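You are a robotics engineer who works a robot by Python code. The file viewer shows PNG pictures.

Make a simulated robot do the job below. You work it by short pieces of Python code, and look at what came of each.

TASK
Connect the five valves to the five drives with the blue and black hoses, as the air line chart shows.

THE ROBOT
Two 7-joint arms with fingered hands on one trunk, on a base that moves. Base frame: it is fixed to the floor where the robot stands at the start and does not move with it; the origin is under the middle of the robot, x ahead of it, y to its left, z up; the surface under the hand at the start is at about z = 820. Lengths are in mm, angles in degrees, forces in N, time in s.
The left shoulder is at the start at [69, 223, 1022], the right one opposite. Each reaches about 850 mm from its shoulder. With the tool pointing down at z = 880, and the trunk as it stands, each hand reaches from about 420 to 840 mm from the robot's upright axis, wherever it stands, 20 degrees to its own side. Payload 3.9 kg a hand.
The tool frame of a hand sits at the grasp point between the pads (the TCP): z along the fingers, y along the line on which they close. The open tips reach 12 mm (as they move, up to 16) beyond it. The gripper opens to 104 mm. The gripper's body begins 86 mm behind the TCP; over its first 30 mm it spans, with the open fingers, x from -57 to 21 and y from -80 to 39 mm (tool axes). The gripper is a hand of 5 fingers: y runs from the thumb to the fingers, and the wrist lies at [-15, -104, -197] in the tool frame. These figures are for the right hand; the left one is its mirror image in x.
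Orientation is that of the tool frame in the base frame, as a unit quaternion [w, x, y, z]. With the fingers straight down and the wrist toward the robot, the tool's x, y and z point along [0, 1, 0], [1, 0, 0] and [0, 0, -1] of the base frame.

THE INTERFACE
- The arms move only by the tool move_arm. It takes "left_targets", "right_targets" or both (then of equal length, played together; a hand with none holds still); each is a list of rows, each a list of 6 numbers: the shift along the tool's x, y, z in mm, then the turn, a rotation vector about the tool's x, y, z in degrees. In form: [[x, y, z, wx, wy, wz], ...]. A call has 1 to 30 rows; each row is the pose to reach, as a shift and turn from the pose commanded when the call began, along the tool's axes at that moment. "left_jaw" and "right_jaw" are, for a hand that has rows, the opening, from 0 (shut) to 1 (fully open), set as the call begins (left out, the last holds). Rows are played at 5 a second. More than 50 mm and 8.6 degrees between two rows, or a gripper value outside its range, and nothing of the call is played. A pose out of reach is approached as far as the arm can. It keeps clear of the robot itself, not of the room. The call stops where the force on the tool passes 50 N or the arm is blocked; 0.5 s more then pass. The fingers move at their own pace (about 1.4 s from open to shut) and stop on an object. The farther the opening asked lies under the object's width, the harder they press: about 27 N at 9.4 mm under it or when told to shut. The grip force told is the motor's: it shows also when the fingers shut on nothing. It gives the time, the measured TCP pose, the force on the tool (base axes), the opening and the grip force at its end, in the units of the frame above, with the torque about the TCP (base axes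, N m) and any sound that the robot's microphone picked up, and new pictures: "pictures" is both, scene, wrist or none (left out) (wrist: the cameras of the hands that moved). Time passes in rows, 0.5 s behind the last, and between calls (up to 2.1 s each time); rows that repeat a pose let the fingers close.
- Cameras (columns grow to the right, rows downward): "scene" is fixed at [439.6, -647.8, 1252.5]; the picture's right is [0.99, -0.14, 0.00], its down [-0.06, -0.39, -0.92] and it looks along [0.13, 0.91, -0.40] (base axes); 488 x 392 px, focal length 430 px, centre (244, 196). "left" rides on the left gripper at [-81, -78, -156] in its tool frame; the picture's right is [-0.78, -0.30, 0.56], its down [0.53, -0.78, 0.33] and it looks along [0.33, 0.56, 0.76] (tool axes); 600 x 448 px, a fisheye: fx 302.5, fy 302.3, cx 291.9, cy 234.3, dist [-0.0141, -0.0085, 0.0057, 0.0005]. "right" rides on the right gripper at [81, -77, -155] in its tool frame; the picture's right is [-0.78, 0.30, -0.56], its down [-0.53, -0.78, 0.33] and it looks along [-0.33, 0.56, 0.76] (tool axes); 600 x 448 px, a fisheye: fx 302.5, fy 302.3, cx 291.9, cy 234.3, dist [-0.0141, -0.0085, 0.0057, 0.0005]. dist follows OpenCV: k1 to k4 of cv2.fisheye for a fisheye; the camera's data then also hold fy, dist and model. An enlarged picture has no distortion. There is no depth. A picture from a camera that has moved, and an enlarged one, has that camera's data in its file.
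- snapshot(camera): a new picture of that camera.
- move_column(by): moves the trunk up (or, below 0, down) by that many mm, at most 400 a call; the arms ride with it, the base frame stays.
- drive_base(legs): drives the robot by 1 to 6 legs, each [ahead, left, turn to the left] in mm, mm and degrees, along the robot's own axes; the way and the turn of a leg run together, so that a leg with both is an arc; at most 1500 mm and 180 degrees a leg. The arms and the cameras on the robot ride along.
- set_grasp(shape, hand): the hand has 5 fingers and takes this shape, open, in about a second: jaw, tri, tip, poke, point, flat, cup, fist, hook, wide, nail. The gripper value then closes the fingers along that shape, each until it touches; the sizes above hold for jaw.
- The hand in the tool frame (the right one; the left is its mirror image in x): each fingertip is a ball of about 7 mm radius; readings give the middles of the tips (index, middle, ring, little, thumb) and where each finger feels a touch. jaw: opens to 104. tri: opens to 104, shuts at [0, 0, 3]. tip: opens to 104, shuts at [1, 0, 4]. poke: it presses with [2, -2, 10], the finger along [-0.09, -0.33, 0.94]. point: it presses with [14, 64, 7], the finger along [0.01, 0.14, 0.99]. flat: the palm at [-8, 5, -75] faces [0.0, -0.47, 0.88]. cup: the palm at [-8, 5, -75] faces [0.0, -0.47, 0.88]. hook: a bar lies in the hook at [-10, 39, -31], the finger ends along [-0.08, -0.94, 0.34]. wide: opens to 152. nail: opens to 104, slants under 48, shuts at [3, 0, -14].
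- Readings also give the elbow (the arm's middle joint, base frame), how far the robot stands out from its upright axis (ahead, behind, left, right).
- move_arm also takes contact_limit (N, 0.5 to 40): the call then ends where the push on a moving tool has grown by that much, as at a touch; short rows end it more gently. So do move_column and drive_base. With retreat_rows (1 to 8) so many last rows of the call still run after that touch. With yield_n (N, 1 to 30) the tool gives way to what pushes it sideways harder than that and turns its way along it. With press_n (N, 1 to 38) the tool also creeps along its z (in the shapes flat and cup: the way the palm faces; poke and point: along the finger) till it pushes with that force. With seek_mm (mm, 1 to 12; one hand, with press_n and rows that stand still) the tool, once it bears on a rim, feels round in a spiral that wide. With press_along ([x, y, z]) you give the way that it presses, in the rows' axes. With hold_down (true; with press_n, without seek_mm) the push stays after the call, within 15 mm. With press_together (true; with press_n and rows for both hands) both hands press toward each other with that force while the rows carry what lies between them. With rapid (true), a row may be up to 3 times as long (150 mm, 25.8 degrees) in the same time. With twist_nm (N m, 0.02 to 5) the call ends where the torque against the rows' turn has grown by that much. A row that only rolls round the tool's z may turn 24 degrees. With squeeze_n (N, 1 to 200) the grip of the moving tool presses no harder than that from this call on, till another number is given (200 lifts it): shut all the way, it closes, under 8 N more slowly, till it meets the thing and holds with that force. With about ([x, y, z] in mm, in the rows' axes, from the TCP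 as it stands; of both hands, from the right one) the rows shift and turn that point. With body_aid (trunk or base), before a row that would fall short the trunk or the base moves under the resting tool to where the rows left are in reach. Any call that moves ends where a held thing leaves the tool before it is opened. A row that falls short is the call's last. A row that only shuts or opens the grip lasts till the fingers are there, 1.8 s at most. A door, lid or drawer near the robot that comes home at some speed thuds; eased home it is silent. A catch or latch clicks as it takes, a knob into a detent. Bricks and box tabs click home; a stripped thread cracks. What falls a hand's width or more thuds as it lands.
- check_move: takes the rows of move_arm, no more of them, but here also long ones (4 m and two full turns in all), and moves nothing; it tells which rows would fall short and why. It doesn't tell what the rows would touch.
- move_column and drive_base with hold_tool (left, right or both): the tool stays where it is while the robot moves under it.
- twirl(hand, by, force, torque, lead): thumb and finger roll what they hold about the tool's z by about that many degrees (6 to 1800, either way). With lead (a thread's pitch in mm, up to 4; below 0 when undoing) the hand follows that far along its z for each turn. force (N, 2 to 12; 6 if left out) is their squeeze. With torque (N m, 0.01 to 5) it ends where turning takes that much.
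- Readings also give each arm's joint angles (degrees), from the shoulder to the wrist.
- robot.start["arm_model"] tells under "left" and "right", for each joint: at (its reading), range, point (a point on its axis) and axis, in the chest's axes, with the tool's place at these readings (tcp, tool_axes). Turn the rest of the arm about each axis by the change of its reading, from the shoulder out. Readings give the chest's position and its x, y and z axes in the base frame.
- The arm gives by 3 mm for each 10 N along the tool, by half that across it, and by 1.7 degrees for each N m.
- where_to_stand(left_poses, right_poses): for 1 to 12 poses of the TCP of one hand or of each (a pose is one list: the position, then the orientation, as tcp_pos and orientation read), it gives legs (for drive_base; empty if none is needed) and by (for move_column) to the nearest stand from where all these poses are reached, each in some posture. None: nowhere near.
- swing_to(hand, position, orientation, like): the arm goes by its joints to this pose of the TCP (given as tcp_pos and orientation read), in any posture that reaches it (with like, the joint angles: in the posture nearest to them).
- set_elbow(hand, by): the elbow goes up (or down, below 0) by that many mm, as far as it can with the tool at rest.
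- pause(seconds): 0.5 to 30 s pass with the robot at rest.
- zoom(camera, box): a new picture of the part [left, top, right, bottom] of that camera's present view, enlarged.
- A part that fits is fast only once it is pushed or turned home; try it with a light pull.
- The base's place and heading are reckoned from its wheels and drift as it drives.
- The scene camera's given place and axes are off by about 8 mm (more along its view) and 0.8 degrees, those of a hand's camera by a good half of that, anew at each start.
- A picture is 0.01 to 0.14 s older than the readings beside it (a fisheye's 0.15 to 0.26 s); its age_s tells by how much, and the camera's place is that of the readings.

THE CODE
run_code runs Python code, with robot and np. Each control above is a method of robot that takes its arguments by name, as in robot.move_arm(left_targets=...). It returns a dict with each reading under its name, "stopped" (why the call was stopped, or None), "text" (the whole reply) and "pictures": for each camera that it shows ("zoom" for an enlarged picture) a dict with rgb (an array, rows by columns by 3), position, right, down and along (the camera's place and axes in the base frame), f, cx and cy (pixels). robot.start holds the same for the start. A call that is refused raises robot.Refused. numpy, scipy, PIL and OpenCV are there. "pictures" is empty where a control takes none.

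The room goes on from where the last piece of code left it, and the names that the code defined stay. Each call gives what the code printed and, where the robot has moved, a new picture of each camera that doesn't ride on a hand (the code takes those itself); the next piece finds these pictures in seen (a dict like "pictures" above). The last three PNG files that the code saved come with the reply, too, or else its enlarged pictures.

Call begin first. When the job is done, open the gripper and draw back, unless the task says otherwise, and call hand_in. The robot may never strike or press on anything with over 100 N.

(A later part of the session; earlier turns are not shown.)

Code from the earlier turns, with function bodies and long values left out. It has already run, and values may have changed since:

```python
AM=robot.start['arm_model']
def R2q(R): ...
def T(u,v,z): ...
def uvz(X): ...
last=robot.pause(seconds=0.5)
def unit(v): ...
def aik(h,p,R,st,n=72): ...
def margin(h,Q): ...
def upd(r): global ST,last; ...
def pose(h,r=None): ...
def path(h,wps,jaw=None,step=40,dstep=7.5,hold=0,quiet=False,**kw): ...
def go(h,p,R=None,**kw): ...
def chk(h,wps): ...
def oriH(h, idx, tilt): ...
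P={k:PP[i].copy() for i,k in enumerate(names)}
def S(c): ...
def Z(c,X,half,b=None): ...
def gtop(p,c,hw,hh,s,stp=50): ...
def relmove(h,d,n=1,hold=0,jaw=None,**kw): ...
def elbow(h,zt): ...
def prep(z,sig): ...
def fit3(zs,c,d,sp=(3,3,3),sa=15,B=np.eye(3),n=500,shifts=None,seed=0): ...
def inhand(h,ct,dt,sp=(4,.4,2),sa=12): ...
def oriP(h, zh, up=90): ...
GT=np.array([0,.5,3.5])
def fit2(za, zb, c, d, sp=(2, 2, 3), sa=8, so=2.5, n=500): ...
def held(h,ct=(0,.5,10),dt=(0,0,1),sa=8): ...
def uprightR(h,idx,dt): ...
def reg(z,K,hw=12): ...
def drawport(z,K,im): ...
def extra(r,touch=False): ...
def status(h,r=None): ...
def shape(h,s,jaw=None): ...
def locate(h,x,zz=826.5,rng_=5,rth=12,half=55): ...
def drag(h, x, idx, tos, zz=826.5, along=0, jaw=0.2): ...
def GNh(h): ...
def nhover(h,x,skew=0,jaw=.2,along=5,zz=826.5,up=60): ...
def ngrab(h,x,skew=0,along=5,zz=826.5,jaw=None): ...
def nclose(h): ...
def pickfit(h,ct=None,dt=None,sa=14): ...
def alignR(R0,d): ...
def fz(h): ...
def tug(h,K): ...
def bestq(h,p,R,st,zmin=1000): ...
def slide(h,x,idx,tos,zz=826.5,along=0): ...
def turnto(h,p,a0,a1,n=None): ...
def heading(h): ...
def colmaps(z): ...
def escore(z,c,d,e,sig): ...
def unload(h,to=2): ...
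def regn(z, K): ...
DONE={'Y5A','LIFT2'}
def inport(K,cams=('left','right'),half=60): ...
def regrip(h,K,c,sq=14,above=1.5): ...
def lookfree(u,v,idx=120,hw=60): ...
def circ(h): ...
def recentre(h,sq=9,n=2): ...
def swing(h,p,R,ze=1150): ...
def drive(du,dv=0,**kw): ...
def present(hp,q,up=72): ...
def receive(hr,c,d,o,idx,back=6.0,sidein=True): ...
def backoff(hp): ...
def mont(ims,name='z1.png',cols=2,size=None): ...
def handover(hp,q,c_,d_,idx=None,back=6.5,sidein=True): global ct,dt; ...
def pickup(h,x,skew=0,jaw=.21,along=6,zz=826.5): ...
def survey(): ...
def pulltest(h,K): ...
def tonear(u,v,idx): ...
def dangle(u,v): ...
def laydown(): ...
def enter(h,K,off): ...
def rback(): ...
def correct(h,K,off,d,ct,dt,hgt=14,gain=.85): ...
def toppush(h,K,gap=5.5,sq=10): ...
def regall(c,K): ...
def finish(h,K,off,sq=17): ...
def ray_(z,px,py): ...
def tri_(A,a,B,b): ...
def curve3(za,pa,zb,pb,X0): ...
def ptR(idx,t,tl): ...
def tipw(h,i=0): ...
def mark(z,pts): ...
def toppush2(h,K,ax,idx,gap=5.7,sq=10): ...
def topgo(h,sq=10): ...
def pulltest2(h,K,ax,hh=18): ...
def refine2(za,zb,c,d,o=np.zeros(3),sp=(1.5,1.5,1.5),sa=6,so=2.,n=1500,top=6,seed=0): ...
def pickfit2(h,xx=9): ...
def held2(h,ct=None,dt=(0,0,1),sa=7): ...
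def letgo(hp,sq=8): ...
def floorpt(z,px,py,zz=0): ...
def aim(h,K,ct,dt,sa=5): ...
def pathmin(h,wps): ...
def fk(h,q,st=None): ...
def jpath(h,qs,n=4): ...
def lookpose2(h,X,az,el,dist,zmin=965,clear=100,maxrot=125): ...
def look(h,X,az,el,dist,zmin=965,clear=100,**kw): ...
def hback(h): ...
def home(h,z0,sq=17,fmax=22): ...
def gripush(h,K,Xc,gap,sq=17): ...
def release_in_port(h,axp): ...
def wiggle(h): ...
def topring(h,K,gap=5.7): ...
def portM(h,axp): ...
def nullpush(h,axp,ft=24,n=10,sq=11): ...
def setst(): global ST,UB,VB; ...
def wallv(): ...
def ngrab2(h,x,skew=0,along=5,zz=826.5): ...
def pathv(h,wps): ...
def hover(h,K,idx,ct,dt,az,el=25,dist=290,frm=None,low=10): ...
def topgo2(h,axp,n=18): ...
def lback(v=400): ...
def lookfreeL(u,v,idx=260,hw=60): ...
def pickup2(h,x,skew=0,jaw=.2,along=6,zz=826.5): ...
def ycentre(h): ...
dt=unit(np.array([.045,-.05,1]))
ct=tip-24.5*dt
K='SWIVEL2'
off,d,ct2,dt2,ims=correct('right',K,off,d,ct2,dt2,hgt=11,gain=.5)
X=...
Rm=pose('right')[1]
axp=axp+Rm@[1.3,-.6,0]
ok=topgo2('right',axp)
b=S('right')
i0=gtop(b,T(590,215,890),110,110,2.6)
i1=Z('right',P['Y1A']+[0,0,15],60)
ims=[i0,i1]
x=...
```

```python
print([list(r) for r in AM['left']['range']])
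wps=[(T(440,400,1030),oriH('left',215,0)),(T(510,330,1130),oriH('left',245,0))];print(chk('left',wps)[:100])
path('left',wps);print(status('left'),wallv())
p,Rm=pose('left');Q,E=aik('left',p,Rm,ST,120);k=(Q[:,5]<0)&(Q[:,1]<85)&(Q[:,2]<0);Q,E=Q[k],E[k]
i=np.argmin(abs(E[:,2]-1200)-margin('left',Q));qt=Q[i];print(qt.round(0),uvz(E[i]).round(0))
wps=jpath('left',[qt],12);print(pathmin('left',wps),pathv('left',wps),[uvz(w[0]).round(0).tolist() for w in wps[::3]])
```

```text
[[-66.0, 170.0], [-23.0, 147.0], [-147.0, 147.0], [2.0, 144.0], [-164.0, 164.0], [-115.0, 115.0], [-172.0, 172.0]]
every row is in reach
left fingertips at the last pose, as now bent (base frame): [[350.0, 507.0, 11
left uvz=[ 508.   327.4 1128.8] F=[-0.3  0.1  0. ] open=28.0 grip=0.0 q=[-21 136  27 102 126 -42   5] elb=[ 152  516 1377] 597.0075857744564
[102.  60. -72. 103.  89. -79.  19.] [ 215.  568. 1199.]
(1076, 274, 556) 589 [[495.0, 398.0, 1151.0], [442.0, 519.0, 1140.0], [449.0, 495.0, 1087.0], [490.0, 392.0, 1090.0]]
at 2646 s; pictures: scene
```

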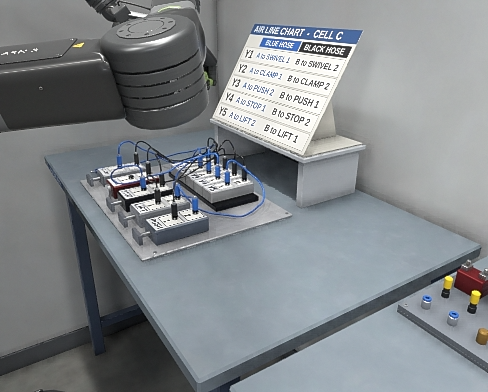

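```python
r=upd(robot.swing_to(hand='left',position=list(map(float,p)),orientation=R2q(Rm),like=list(map(float,qt))));print(status('left'),extra(r),wallv())
if last['left_joint angles'][1]<88:
    go('left',T(480,400,1040),oriH('left',240,0));elbow('left',1130);print(status('left'))
    wps=[(T(440,420,1000),oriH('left',212,0)),(T(415,423,940),oriH('left',185,0))];t=chk('left',wps);print(t[:60])
    if 'fall short' not in t: path('left',wps);print(status('left'),wallv())
```

```text
left uvz=[ 509.4  325.9 1128.5] F=[ 0.7  0.9 -0.3] open=28.0 grip=0.0 q=[ 98  59 -67 103  87 -82  19] elb=[ 218  569 1189]  641.0075857744564
left uvz=[ 479.   403.7 1042.1] F=[-0.6  0.3  0.6] open=28.0 grip=0.0 q=[ 72  73 -51 108  88 -73   2] elb=[ 145  601 1138]
every row is in reach
left fingertips at the last pose, as n
left uvz=[417.2 422.5 938.3] F=[ 0.1 -0.2  1.1] open=28.0 grip=0.1 q=[ 57  74 -52  97 115 -80 -68] elb=[ 133  606 1117] 673.0075857744564
at 2655 s; pictures: scene
```

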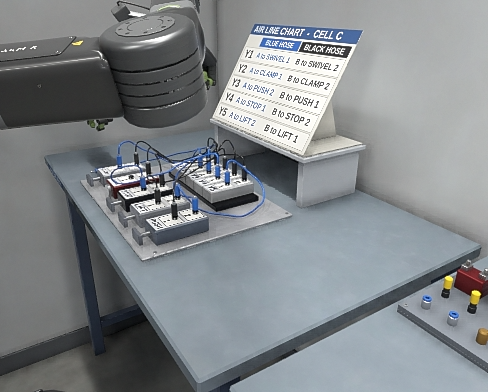

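```python
x,s,im=locate('left',x,826.5,5,8)
im1=slide('left',x,x[2],[(x[0]+4,x[1]+55,178)]);print(wallv())
x,s,im2=locate('left',(x[0]+4,x[1]+55,178),826.5,9,15)
mont([im,im1,im2],'z1.png',3,450)
```

```text
plug [404.6 424.6 183. ] score 0.59
plug [408.1 420.8 185.7] score 0.48
   >> stopped in row 15 (left hand): contact
left uvz=[409.2 421.  833.2] F=[-0.3 -0.2  1.5] open=8.7 grip=0.0 q=[ 49  72 -59  93 115 -69 -80] elb=[ 127  602 1090]
left uvz=[408.9 480.4 832.8] F=[-0.4 -0.7  1.8] open=7.3 grip=0.0 q=[ 49  72 -57  82 117 -78 -92] elb=[ 129  601 1091]
669.0075857744564
plug [406.1 481.7 178. ] score 0.72
at 2672 s; pictures: scene, z1.png
```

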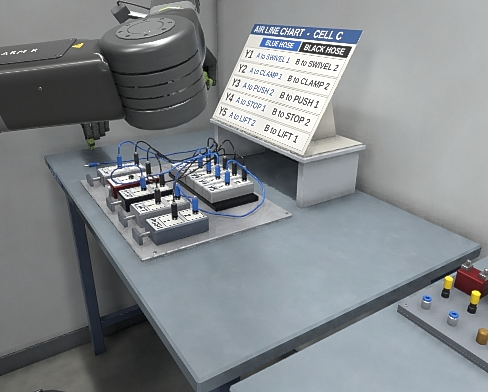

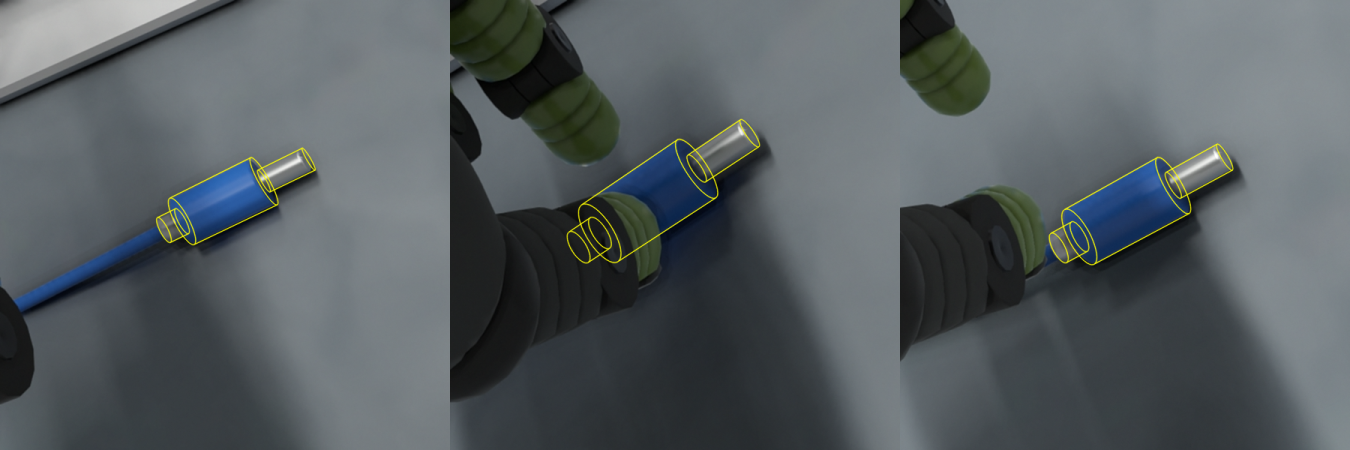

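```python
path('left',[(T(440,440,990),oriH('left',205,0)),(T(510,380,1040),oriH('left',245,0))]);elbow('left',1180);print(status('left'))
path('left',[(T(480,400,1030),oriH('left',280,0))]);elbow('left',1200);print(status('left'),wallv())
assert last['left_joint angles'][1]<88
wps=[(T(450,445,985),oriH('left',313,0)),(T(410,482,925),oriH('left',346,0))]
t=chk('left',wps);print(t[:60]);assert 'fall short' not in t
path('left',wps,dstep=8,step=25);print(status('left'),wallv())
x,s,im=locate('left',x,826.5,6,6)
c_,d_,ims=pickup2('left',x,skew=-8,jaw=.19,along=5.5);print(wallv())
mont([im]+ims,'z1.png',2,450)
```

```text
left uvz=[ 510.   381.1 1039.5] F=[-0.3 -0.4 -0.7] open=14.6 grip=0.1 q=[ 97  70 -82 105  88 -65  11] elb=[ 169  592 1176]
left uvz=[ 480.3  401.  1027.9] F=[ 0.6 -0.1 -0.1] open=14.6 grip=0.0 q=[109  73 -98 119  66 -74  60] elb=[ 151  599 1200] 670.0075857744564
every row is in reach
left fingertips at the last pose, as n
left uvz=[409.4 479.5 928.3] F=[-0.1 -0.9 -0.2] open=14.6 grip=0.1 q=[  98   71 -105  121   56 -102  125] elb=[ 162  598 1176] 668.0075857744564
plug [406.1 480.3 178.2] score 0.72
left uvz=[396.7 480.3 834.5] F=[-0.4  1.1  0.5] open=19.7 grip=0.0 q=[  84   68 -108  116   48  -94  137] elb=[ 176  591 1151]
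plug [405.  482.4 178.4] score 0.61
   >> stopped in row 10 (left hand): contact
left uvz=[396.4 484.3 813.4] F=[-0.6  0.1  1.9] open=20.1 grip=0.2 q=[  81   66 -109  113   47  -92  138] elb=[ 185  585 1142] STOP left_touch: [[-6.8, 12.7, -7.0], -, -, -, -] | stopped in row 10 (left hand): contact
left uvz=[397.1 484.6 813. ] F=[-0.6  0.5  3.2] open=9.1 grip=4.8 q=[  81   66 -109  113   47  -92  138] elb=[ 185  585 1142] left_touch: [[-4.8, 7.9, -11.8], -, -, -, [-2.0, -7.1, -15.8]]
left uvz=[398.1 484.9 821.6] F=[-0.1  0.  -0.1] open=6.5 grip=13.0 q=[  82   67 -108  114   47  -93  137] elb=[ 177  585 1144] left_touch: [[-4.2, 3.6, -13.8], -, -, -, [-3.3, -7.8, -15.7]]
inhand [ -8.02  -1.06 -11.66] [ 1.   -0.02 -0.05] 0.67
660.0075857744564
at 2696 s; pictures: scene, z1.png
```

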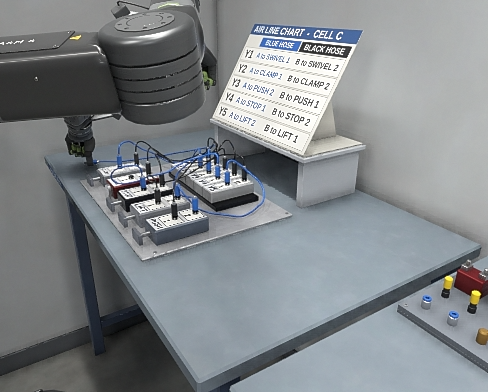

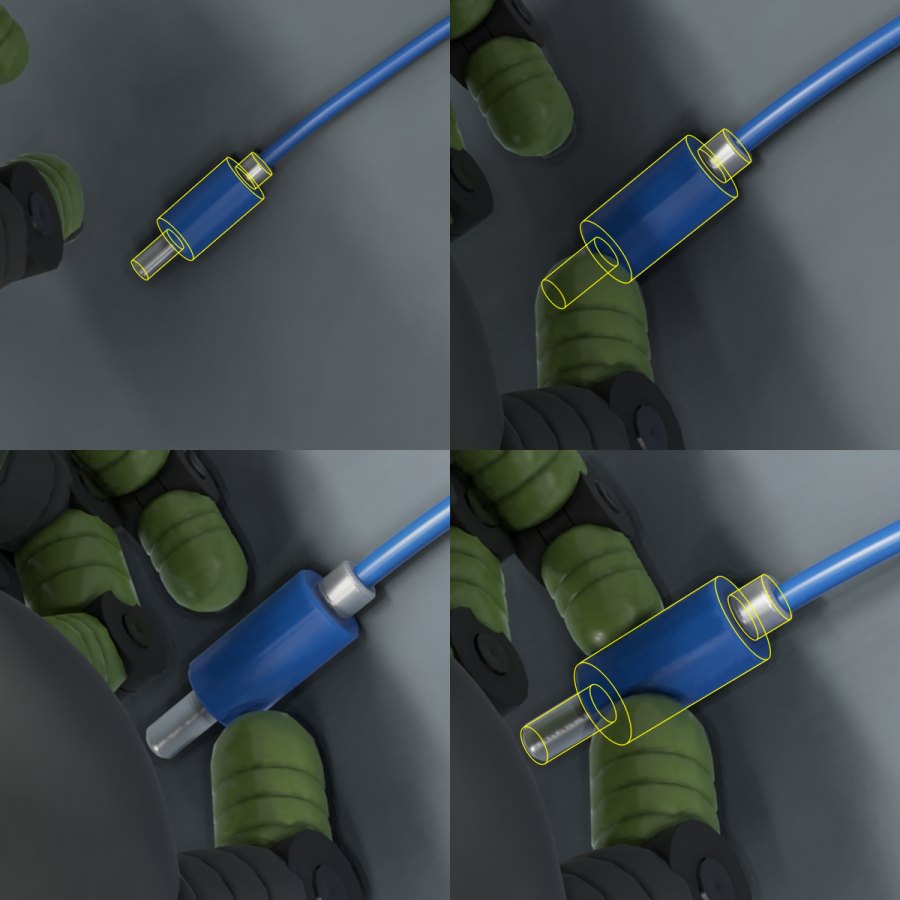

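```python
wps=[(T(405,490,900),oriH('left',345,0)),(T(440,515,1020),oriH('left',325,0)),(T(500,552,1180),oriH('left',305,0)),(T(535,570,1290),oriH('left',300,0))]
t=chk('left',wps);print(pathv('left',wps),t[:60]);assert 'fall short' not in t
go('right',T(500,-60,1050),oriH('right',125,-20))
path('left',wps,step=14,dstep=6,hold=8);print(status('left'),wallv())
upd(robot.pause(seconds=7))
X=T(580,510,870)
mont([mark(Z('right',X,130),[T(580,510,820),T(580,510,850)]),S('left')],'z1.png',2,550)
```

```text
625 every row is in reach
left fingertips at the last pose, as n
left uvz=[ 534.3  569.2 1292.8] F=[ 0.2 -0.   0.1] open=6.0 grip=13.0 q=[ 124   54  -78   62   66 -101   29] elb=[ 214  546 1286] 635.0075857744564
at 2715 s; pictures: scene, z1.png
```

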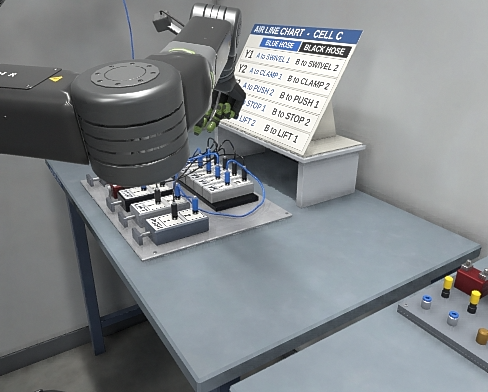

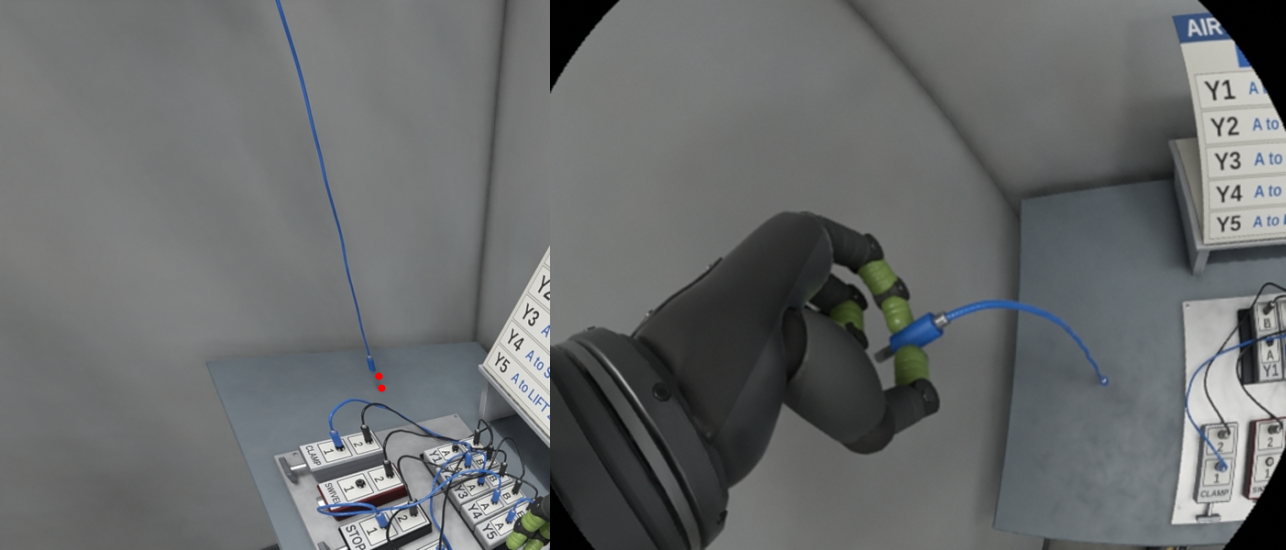

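```python
p0,R=pose('left')
path('left',[(p0+T(0,0,-36),R),(p0+T(0,-40,-64),R),(p0+T(-5,-110,-99),R)],step=7);print(status('left'),wallv())
q=T(520,250,1020)
go('right',T(500,50,1090),oriH('right',160,0),jaw=.25)
ok=present('left',q);print(wallv())
go('right',q+T(-15,-125,70),oriH('right',160,0),jaw=.25);print(status('right'))
c,d,o,ims=pickfit2('left',9)
mont(ims,'z1.png',2,500)
```

```text
left uvz=[ 530.2  460.2 1194.3] F=[-0.7 -0.3  0.1] open=6.1 grip=13.2 q=[ 113   59  -78   92   68 -100   56] elb=[ 207  562 1244] 635.0075857744564
left uvz=[ 520.6  251.3 1018.8] F=[0.3 0.3 0.6] open=6.1 grip=13.5 q=[ 54  66 -61  99 142 -28   7] elb=[ 161  583 1090]
658.0075857744564
right uvz=[ 506.5  125.5 1089.8] F=[0.3 0.3 0.5] open=26.2 grip=0.1 q=[ 96  18 -75  84  94 -69  -4] elb=[ 349 -237 1206]
pick c [-11.69  -2.27 -11.76] d [ 1.   -0.   -0.03] world [ 518.64  257.99 1034.95] [ 0.03  0.34 -0.94] off [-0.31  1.17  0.78] scores 0.62 0.49
at 2730 s; pictures: scene, z1.png
```

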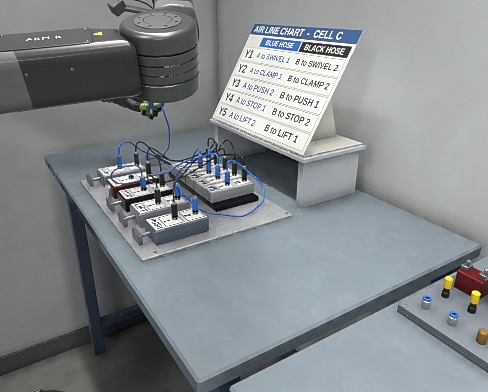

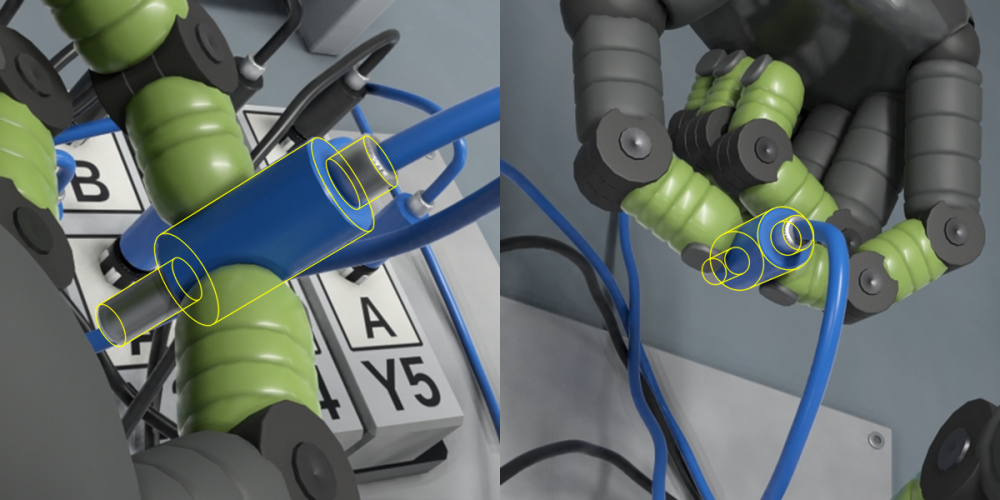

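```python
GT0=GT.copy();GT=np.array([0,3.8,3.5])
try: ok,ims=receive('right',c,d,o,178,4.0,True);print(ok)
finally: GT=GT0
if ok: ok=ycentre('right')
if ok:
    ct,dt,i3=letgo('left');ims+=i3
mont(ims,'z1.png',2,450)
```

```text
right uvz=[ 517.5  243.4 1059.3] F=[0.2 1.1 0.1] open=26.2 grip=0.0 q=[ 82   6 -67  70 101 -56 -33] elb=[ 361 -169 1131]
recv fit [0.16 1.36 0.04] [ 0.02  0.33 -0.94] 0.55 picker view [ 0.03  0.31 -0.95] 0.58
  circ [-0.6  1.3] 11.3 1.9
right uvz=[ 519.   254.2 1043.7] F=[ 0.9  0.3 -0. ] open=1.9 grip=8.7 q=[ 82   4 -70  69 101 -54 -34] elb=[ 360 -162 1127] left_touch: [[-4.1, 4.3, -13.7], -, -, -, [-3.8, -8.0, -14.8]] | right_touch: [[4.6, 3.7, 4.3], [-4.9, 5.7, 4.8], -, -, [0.3, -4.2, 3.2]]
True
right uvz=[ 518.8  253.9 1043.7] F=[-0.3  0.2 -0.1] open=2.1 grip=5.7 q=[ 82   5 -70  69 101 -54 -34] elb=[ 359 -159 1129] right_touch: [[5.3, 3.8, 3.7], [-5.2, 4.7, 3.7], -, -, [0.3, -4.7, 3.2]] circ [-0.3  0.3] 11.5
held c [ 1.1   1.71 12.37] d [0.11 0.01 0.99] tip [ 3.83  1.9  36.72] off [ 0.96 -0.56  1.39] scores 0.31 0.47
at 2746 s; pictures: scene, z1.png
```

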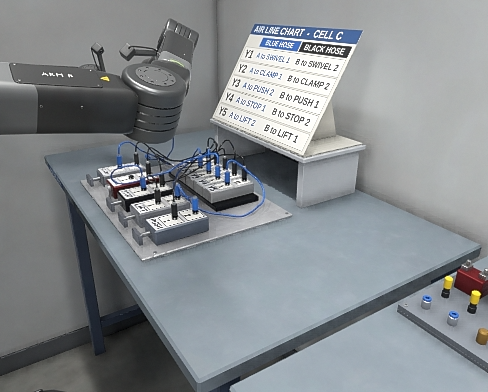

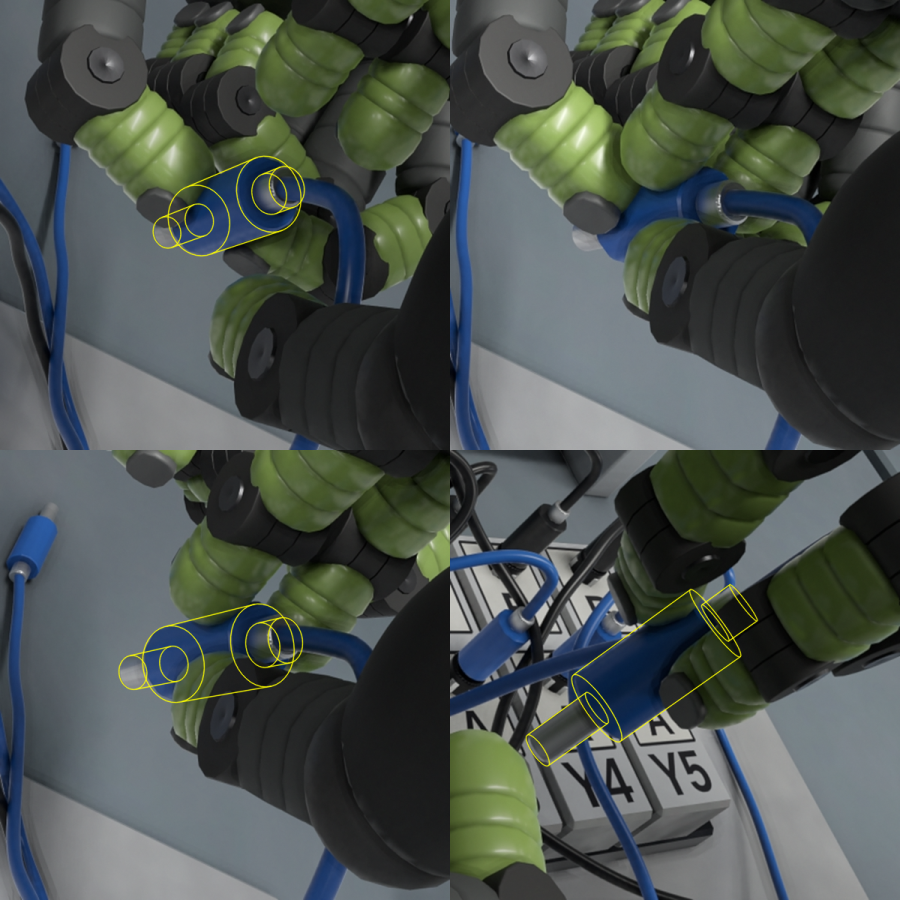

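```python
backoff('left');print(wallv())
go('right',T(480,230,1040),pose('right')[1])
drive(80,0);setst();print(status('right'),status('left'),wallv())
K='Y1A'
for k_ in P: P[k_]=P[k_]+T(-2.5,1,0)
look('left',P[K]+[0,0,10],125,27,300,clear=105);print(wallv())
X=P[K]+T(0,0,10);zs=[]
for c_ in('right','left'):
    z=Z(c_,X,55);z,o_,s_=reg(z,K);print(c_,None if o_ is None else uvz(o_),s_,uvz(z['position']));zs.append(z)
mont([drawport(z,K,z['rgb'].copy()) for z in zs],'z1.png',2,600)
```

```text
left uvz=[ 472.8  440.4 1041.9] F=[ 0.6 -0.6  0.8] open=26.2 grip=0.0 q=[ 54  77 -36 103  94 -70  11] elb=[ 112  612 1136]
681.0075857744564
base [92.6 68.2] 24.3 
ST [  75.26   73.16 1175.9 ] 92.64532577613963 68.1845555227352
left fk err [-1.34 -0.19  1.97]
right fk err [-1.34 -1.44  2.03]
right uvz=[ 557.8  230.6 1040.9] F=[-0.3  0.8 -0.3] open=0.4 grip=5.5 q=[ 81  12 -71  84  97 -52 -25] elb=[ 433 -203 1118] left uvz=[ 550.9  439.2 1040.7] F=[-1.  -0.4  0.6] open=26.2 grip=0.2 q=[ 54  78 -36 103  94 -70  11] elb=[ 189  612 1136] 679.1845555227352
left uvz=[637.9 386.3 998.2] F=[ 0.2 -0.3 -0.2] open=26.2 grip=0.0 q=[ 30  67 -24  99 116 -36 -86] elb=[ 194  588 1065]
664.1845555227352
right [1.51 0.27 0.  ] 0.9220934510231018 [ 464.54  101.48 1166.85]
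left None 0.4382559657096863 [ 456.32  452.33 1023.75]
at 2755 s; pictures: scene, z1.png
```

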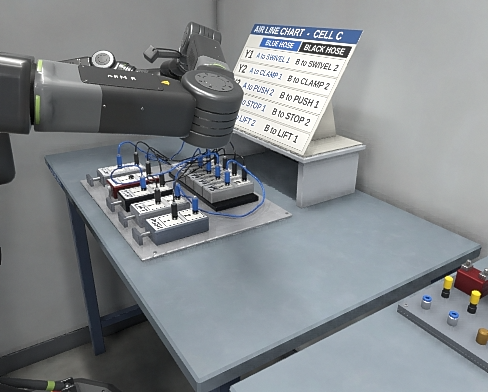

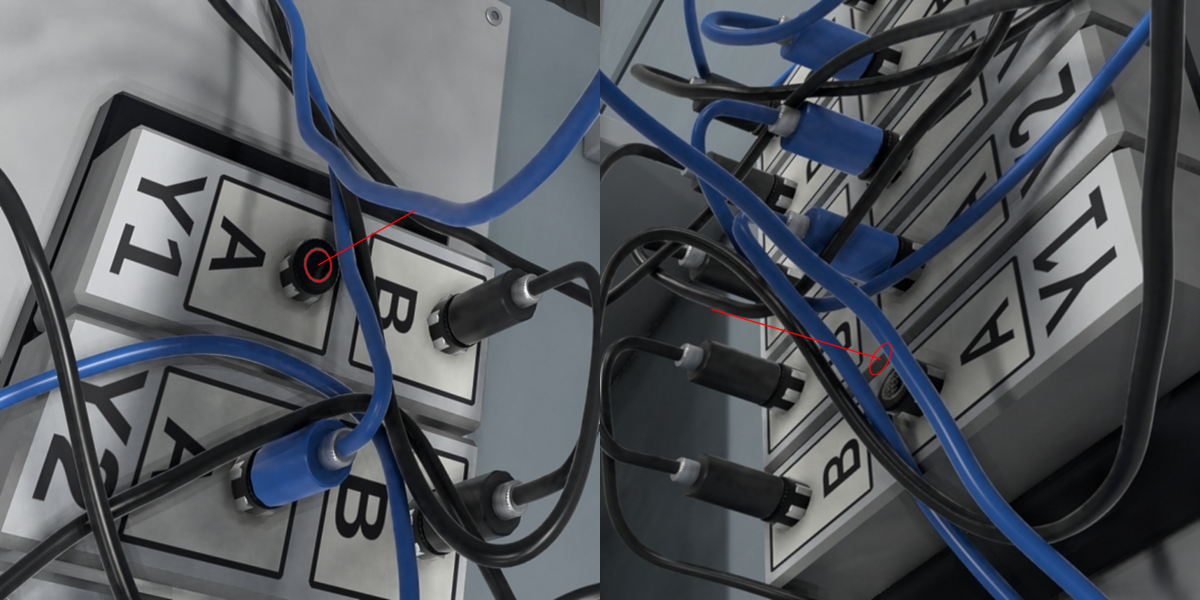

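```python
za=zs[0];zb=dict(zs[1]);rb=ray_(zb,297,385);C=np.array(zb['position']);t_=(P[K]-C)@rb;zb['position']=C+(P[K]-(C+t_*rb));print(uvz(P[K]-(C+t_*rb)))
print(curve3(za,[(333,180),(342,240),(355,290),(378,350),(378,410)],zb,[(140,225),(175,280),(230,340),(290,425),(330,510),(400,600)],P[K]))
print(curve3(za,[(350,195),(362,260),(378,320),(390,390)],zb,[(130,250),(180,310),(230,385),(280,450),(340,510),(430,535)],P[K]))
print(curve3(za,[(100,360),(200,345),(280,360),(340,388)],zb,[(550,20),(450,160),(350,245),(270,295),(215,305)],P[K]))
```

```text
[-2.02 -5.14  5.44]
[[ -3.9  18.9   6.4   1. ]
 [ -2.1   1.2  14.8   0. ]
 [ -4.  -15.4  29.9   0. ]
 [ -4.7 -32.3  46.4   3.1]
 [  0.2 -41.8  42.1   2.4]]
[[  6.   20.7  -1.3   0. ]
 [  8.2   1.3   8.2   0. ]
 [ -1.6 -23.6  38.9   0. ]
 [  2.7 -37.3  41.5   0.5]]
[[-45.1 -32.   -9.    0. ]
 [-25.4 -25.6  -1.4   0.1]
 [ -7.5 -25.8   5.6   0.1]
 [  5.2 -30.5  14.3   0. ]]
at 2755 s; pictures: none, as the robot has not moved
```

```python
reg.__defaults__=(19,)
tip=ct+24.5*dt;dt=unit(np.array([.07,-.02,1]));ct=tip-24.5*dt
RL=uprightR('right',148,dt);q=P[K]-RL@tip;f=T(-22,-8,0)
path('right',[(q+f+[0,0,100],RL),(q+f+[0,0,70],RL)],step=14)
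go('right',q+f+[0,0,12],RL,step=6,contact_limit=4,hold=2);print(status('right'),circ('right')[0].round(1))
off,d,ct2,dt2,ims=aim('right',K,ct,dt,sa=5)
mont(ims,'z1.png',2,600)
```

```text
right uvz=[587.2 215.1 924.9] F=[ 0.2 -0.   0. ] open=0.4 grip=6.0 q=[ 84   6 -89  82  65 -54  23] elb=[ 439 -170 1132] [-0.7  0.6]
aim tip off [-21.51  -9.28   9.83] own [-21.26  -9.22   9.83] tilt [-1.07  1.17] port None [0.27 2.83] sc 0.25 0.74 0.28 0.40
at 2760 s; pictures: scene, z1.png
```

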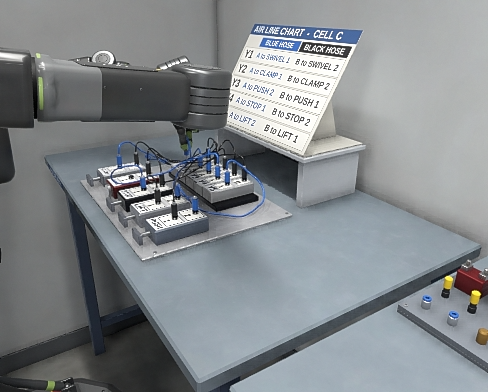

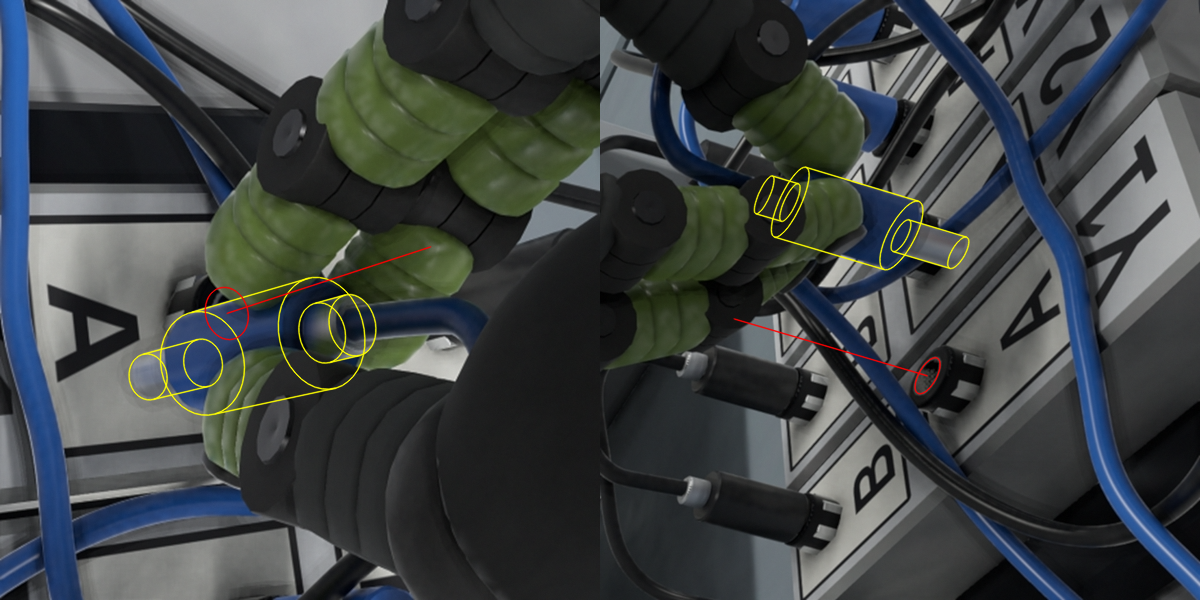

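```python
p,Rm=pose('right');base=p-off
path('right',[(base+T(-21,-9,3.5),Rm),(base+T(2,-9,3.5),Rm),(base+T(3,0,3.5),Rm),(base+T(0,0,3.5),Rm)],step=3,contact_limit=3,hold=2);print(status('right'))
off,d,ct2,dt2,ims=aim('right',K,ct2,dt2,sa=4)
X=P[K]+[0,0,6]
mont(ims+[Z('right',X,26),Z('left',X,28)],'z1.png',2,600)
```

```text
right uvz=[608.7 225.2 918.3] F=[-0.2 -0.2 -0.3] open=0.4 grip=5.8 q=[ 84   3 -90  75  68 -52  18] elb=[ 440 -154 1133]
aim tip off [0.6  2.21 2.71] own [0.07 2.11 2.71] tilt [-1.92  1.95] port None None sc 0.35 0.37 0.39 0.50
at 2764 s; pictures: scene, z1.png
```

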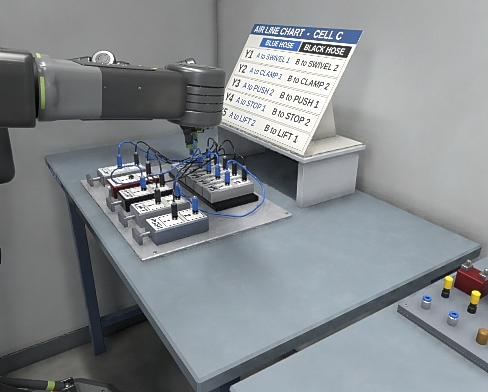

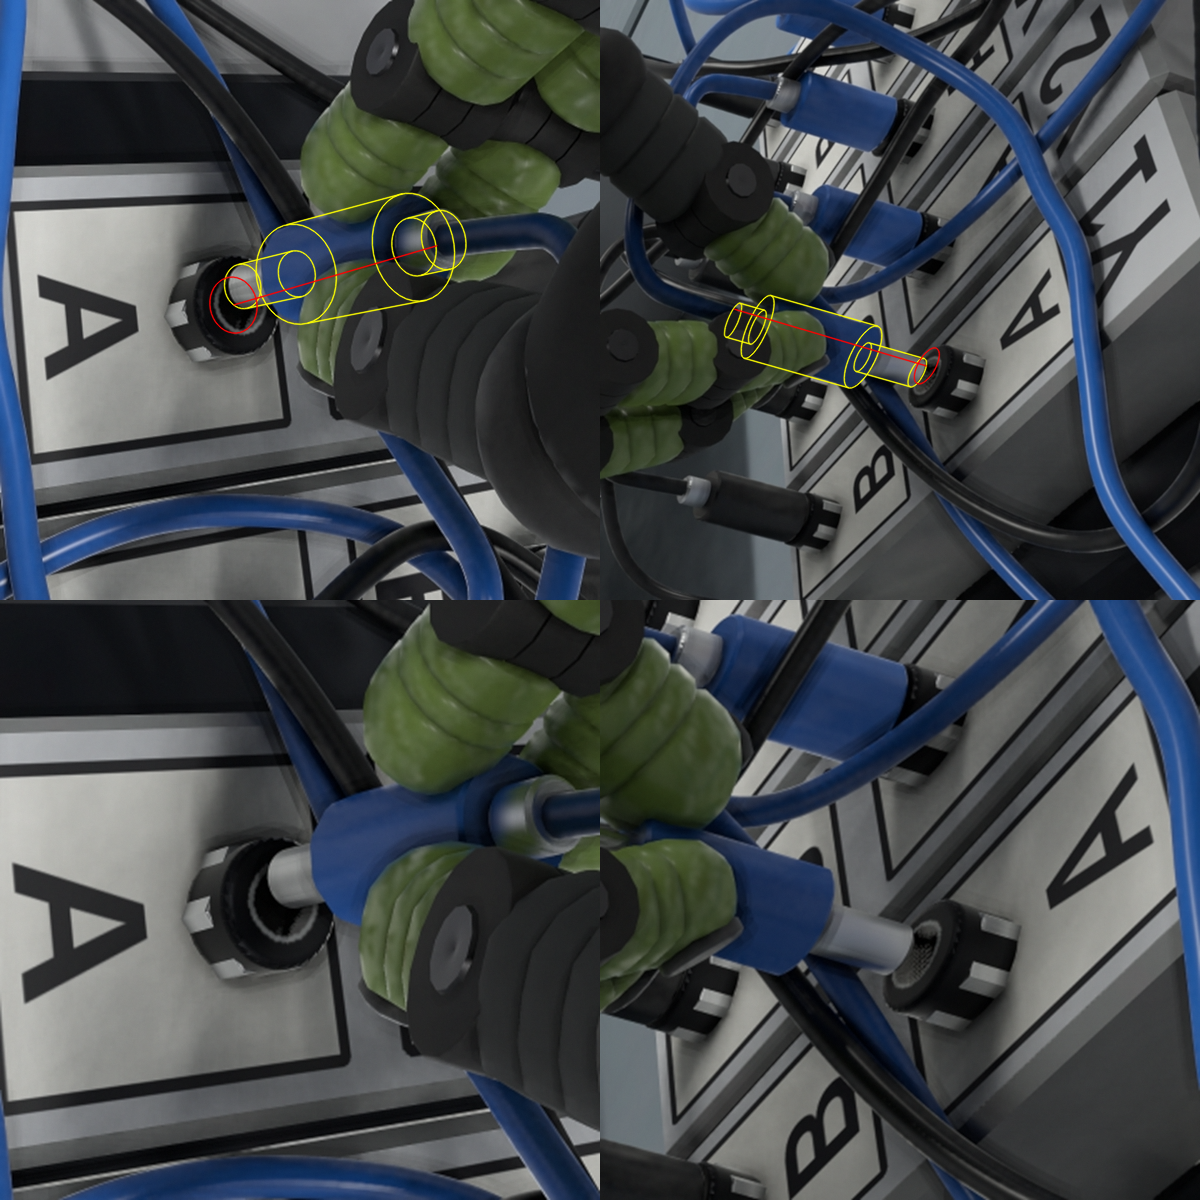

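```python
import inspect
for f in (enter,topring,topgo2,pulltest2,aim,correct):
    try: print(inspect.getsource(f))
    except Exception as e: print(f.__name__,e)
print(off, P['Y1A'], uvz(P['Y1A']))
status()
```

```text
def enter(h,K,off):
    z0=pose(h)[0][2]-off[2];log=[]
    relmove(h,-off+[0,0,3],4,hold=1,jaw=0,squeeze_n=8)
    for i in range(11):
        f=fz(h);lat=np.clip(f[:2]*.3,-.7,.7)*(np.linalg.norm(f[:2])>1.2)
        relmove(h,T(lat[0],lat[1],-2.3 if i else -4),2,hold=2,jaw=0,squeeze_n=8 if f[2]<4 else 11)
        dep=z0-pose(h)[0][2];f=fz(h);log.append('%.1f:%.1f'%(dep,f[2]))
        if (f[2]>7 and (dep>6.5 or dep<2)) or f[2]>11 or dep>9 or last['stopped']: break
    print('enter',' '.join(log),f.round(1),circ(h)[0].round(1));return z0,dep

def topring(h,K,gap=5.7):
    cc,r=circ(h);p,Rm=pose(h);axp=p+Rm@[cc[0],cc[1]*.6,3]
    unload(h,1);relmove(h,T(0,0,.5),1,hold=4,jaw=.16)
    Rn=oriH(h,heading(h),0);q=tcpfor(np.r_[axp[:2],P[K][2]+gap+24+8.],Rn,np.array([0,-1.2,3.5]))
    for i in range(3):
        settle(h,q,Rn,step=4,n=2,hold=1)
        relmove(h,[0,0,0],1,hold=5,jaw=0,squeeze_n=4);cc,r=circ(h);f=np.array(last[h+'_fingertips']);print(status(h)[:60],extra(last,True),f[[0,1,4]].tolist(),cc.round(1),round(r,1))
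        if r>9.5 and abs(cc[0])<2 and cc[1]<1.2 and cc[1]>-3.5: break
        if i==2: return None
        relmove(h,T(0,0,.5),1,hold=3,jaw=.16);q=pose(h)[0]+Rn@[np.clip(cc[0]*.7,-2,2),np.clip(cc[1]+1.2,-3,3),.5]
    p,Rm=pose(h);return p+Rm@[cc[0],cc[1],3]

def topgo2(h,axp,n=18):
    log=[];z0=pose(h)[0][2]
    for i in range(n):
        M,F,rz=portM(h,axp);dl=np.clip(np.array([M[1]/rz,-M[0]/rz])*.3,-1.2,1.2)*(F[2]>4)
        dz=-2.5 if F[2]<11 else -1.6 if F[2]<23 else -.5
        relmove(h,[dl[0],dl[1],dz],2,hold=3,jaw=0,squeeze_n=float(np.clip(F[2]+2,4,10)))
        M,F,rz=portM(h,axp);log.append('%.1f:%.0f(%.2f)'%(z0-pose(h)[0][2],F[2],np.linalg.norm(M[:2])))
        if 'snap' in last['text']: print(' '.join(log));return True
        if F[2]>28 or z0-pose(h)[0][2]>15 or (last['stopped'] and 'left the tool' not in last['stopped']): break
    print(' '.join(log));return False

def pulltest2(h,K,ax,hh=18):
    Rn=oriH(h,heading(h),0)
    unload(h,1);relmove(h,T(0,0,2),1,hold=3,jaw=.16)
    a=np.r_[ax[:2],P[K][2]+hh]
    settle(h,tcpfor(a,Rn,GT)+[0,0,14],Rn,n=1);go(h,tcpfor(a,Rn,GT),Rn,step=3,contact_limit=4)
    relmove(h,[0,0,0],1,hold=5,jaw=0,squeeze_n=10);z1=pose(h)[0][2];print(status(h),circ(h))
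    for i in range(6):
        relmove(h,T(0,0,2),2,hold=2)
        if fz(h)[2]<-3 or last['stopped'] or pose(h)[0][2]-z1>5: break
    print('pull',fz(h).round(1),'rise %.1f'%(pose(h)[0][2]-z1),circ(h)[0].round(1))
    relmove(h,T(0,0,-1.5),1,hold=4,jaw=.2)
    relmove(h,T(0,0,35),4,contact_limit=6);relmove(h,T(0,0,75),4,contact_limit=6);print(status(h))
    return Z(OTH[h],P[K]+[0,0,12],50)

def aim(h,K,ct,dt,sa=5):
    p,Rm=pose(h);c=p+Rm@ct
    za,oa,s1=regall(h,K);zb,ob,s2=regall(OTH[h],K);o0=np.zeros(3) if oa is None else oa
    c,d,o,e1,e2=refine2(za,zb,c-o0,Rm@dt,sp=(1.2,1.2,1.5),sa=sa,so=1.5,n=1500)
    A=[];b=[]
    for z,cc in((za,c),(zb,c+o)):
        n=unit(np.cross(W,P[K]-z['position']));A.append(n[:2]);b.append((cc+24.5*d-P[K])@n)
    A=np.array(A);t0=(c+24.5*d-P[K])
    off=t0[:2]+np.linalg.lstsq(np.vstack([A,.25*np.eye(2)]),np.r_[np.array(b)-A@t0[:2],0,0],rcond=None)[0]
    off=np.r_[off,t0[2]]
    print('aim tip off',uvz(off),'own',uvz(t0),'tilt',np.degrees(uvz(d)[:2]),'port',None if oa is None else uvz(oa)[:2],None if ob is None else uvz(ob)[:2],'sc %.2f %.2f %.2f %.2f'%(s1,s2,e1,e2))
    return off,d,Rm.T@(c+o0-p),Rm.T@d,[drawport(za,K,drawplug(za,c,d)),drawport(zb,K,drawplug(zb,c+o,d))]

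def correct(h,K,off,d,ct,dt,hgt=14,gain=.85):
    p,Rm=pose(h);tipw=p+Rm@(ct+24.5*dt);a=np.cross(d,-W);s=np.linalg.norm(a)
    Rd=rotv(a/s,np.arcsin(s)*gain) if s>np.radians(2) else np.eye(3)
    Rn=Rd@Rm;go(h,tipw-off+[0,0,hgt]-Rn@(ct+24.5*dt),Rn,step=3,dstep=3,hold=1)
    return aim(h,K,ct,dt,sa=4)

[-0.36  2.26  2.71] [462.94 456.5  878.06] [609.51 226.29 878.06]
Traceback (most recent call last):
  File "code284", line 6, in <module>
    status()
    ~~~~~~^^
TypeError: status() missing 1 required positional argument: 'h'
at 2764 s; pictures: none, as the robot has not moved
```

```python
print(status('right'));print(status('left'))
a=Z('right',P['Y1A']+[0,0,8],45);b=Z('left',P['Y1A']+[0,0,8],45)
mont([a,b],'z1.png',2,600)
```

```text
right uvz=[608.7 225.2 918.3] F=[-0.2 -0.2 -0.3] open=0.4 grip=5.8 q=[ 84   3 -90  75  68 -52  18] elb=[ 440 -154 1133]
left uvz=[638.  386.1 998. ] F=[-0.3  0.1 -0. ] open=26.2 grip=0.1 q=[ 31  67 -26  99 117 -36 -86] elb=[ 195  591 1067]
at 2764 s; pictures: z1.png
```

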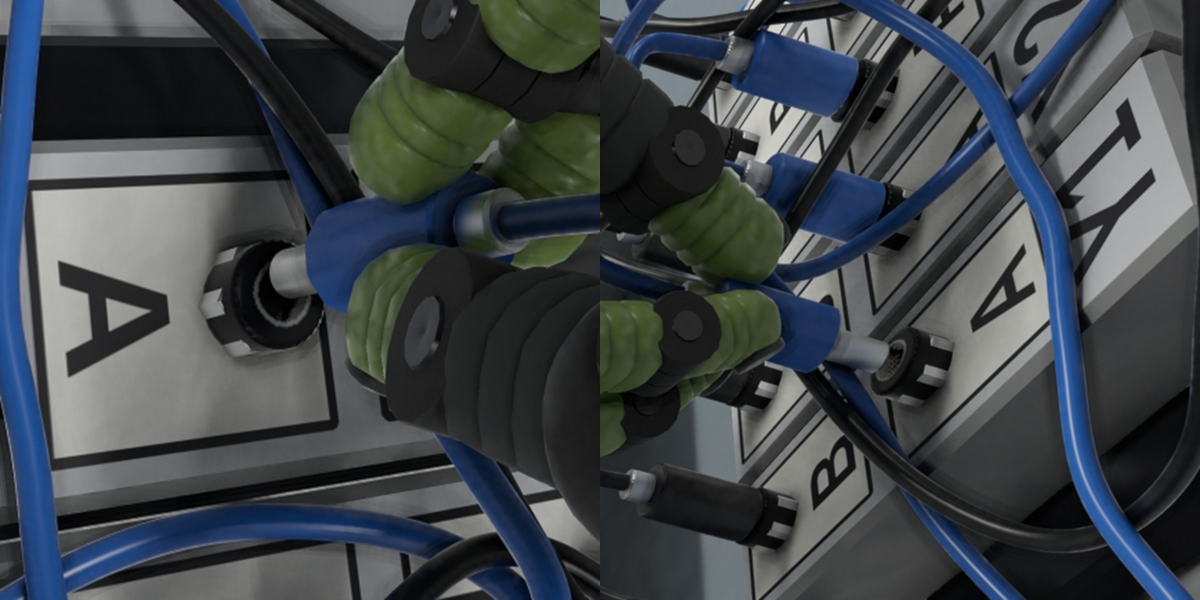

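```python
K='Y1A'
off=T(-0.1,2.1,3)
z0,dep=enter('right',K,off)
a=Z('right',P[K]+[0,0,8],45);b=Z('left',P[K]+[0,0,8],45)
mont([a,b],'z1.png',2,600)
```

```text
enter 0.3:0.5 0.0:1.4 2.9:3.0 3.7:4.7 6.3:4.7 6.6:7.8 [1.  0.  7.8] [-0.3  0.6]
at 2771 s; pictures: scene, z1.png
```

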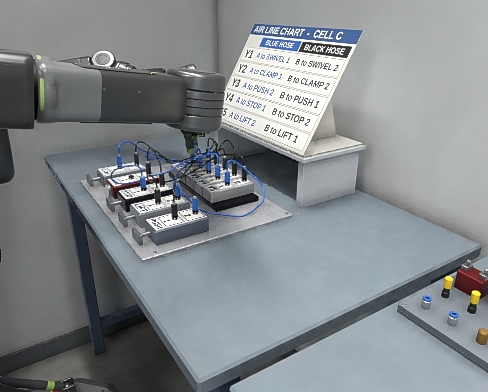

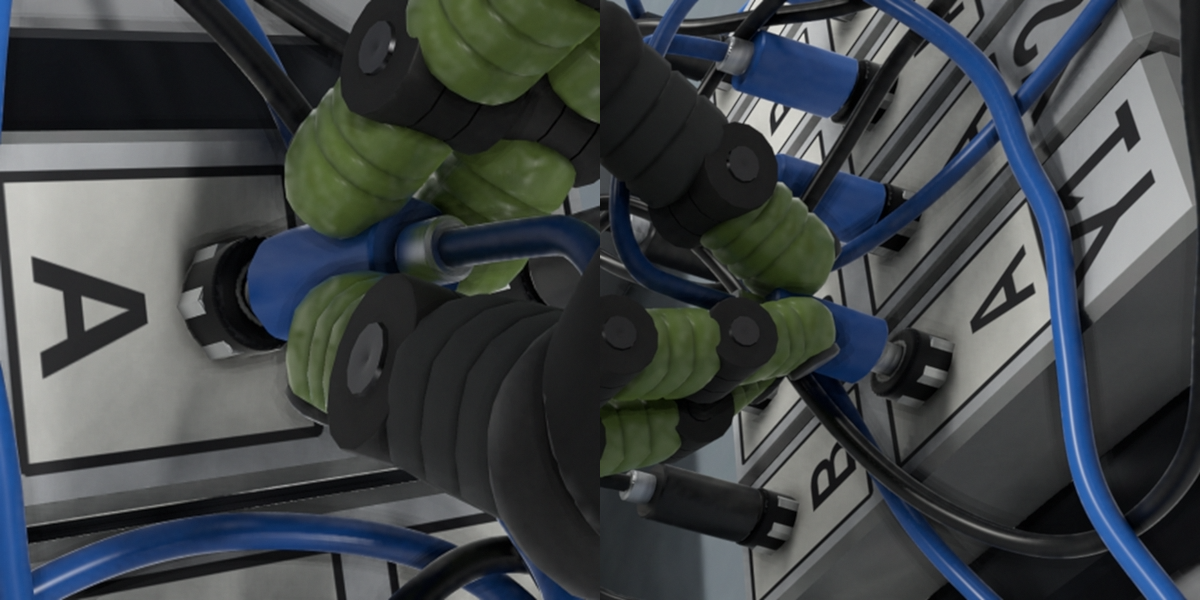

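```python
axp=topring('right',K);print(None if axp is None else uvz(axp))
a=Z('right',P[K]+[0,0,15],45);b=Z('left',P[K]+[0,0,15],45)
mont([a,b],'z1.png',2,600)
```

```text
unloaded [-0.37  0.43  1.37] 0.1
right uvz=[611.7 225.5 919.6] F=[-0.1 -0.1  0.7] open=0.1 gr right_touch: [[4.4, 0.0, 6.5], [-3.1, 1.2, 7.3], -, -, [0.6, -3.3, 6.1]] [[9.3, 0.8, 3.1], [-8.3, 3.4, 4.2], [-0.4, -9.2, 3.4]] [ 0.2 -0.1] 9.2
right uvz=[611.3 226.8 919.1] F=[0.  0.  0.3] open=0.0 grip= right_touch: [[2.4, -0.8, 5.1], [-4.8, 3.8, 12.3], -, -, [-1.7, -2.9, 4.7]] [[7.3, -1.3, 2.6], [-8.8, 5.7, 4.7], [-1.6, -9.7, 2.6]] [-1.9 -0.5] 9.2
right uvz=[614.  226.  917.9] F=[-0.1  0.1  0.5] open=0.0 gr right_touch: [[5.4, 1.9, 6.9], [-3.9, 0.2, 8.3], -, -, [1.3, -4.0, 4.0]] [[9.9, 4.2, 4.9], [-9.0, 1.7, 4.6], [0.1, -11.6, 2.8]] [ 1.  -1.2] 10.4
[612.56 225.5  914.9 ]
at 2790 s; pictures: scene, z1.png
```

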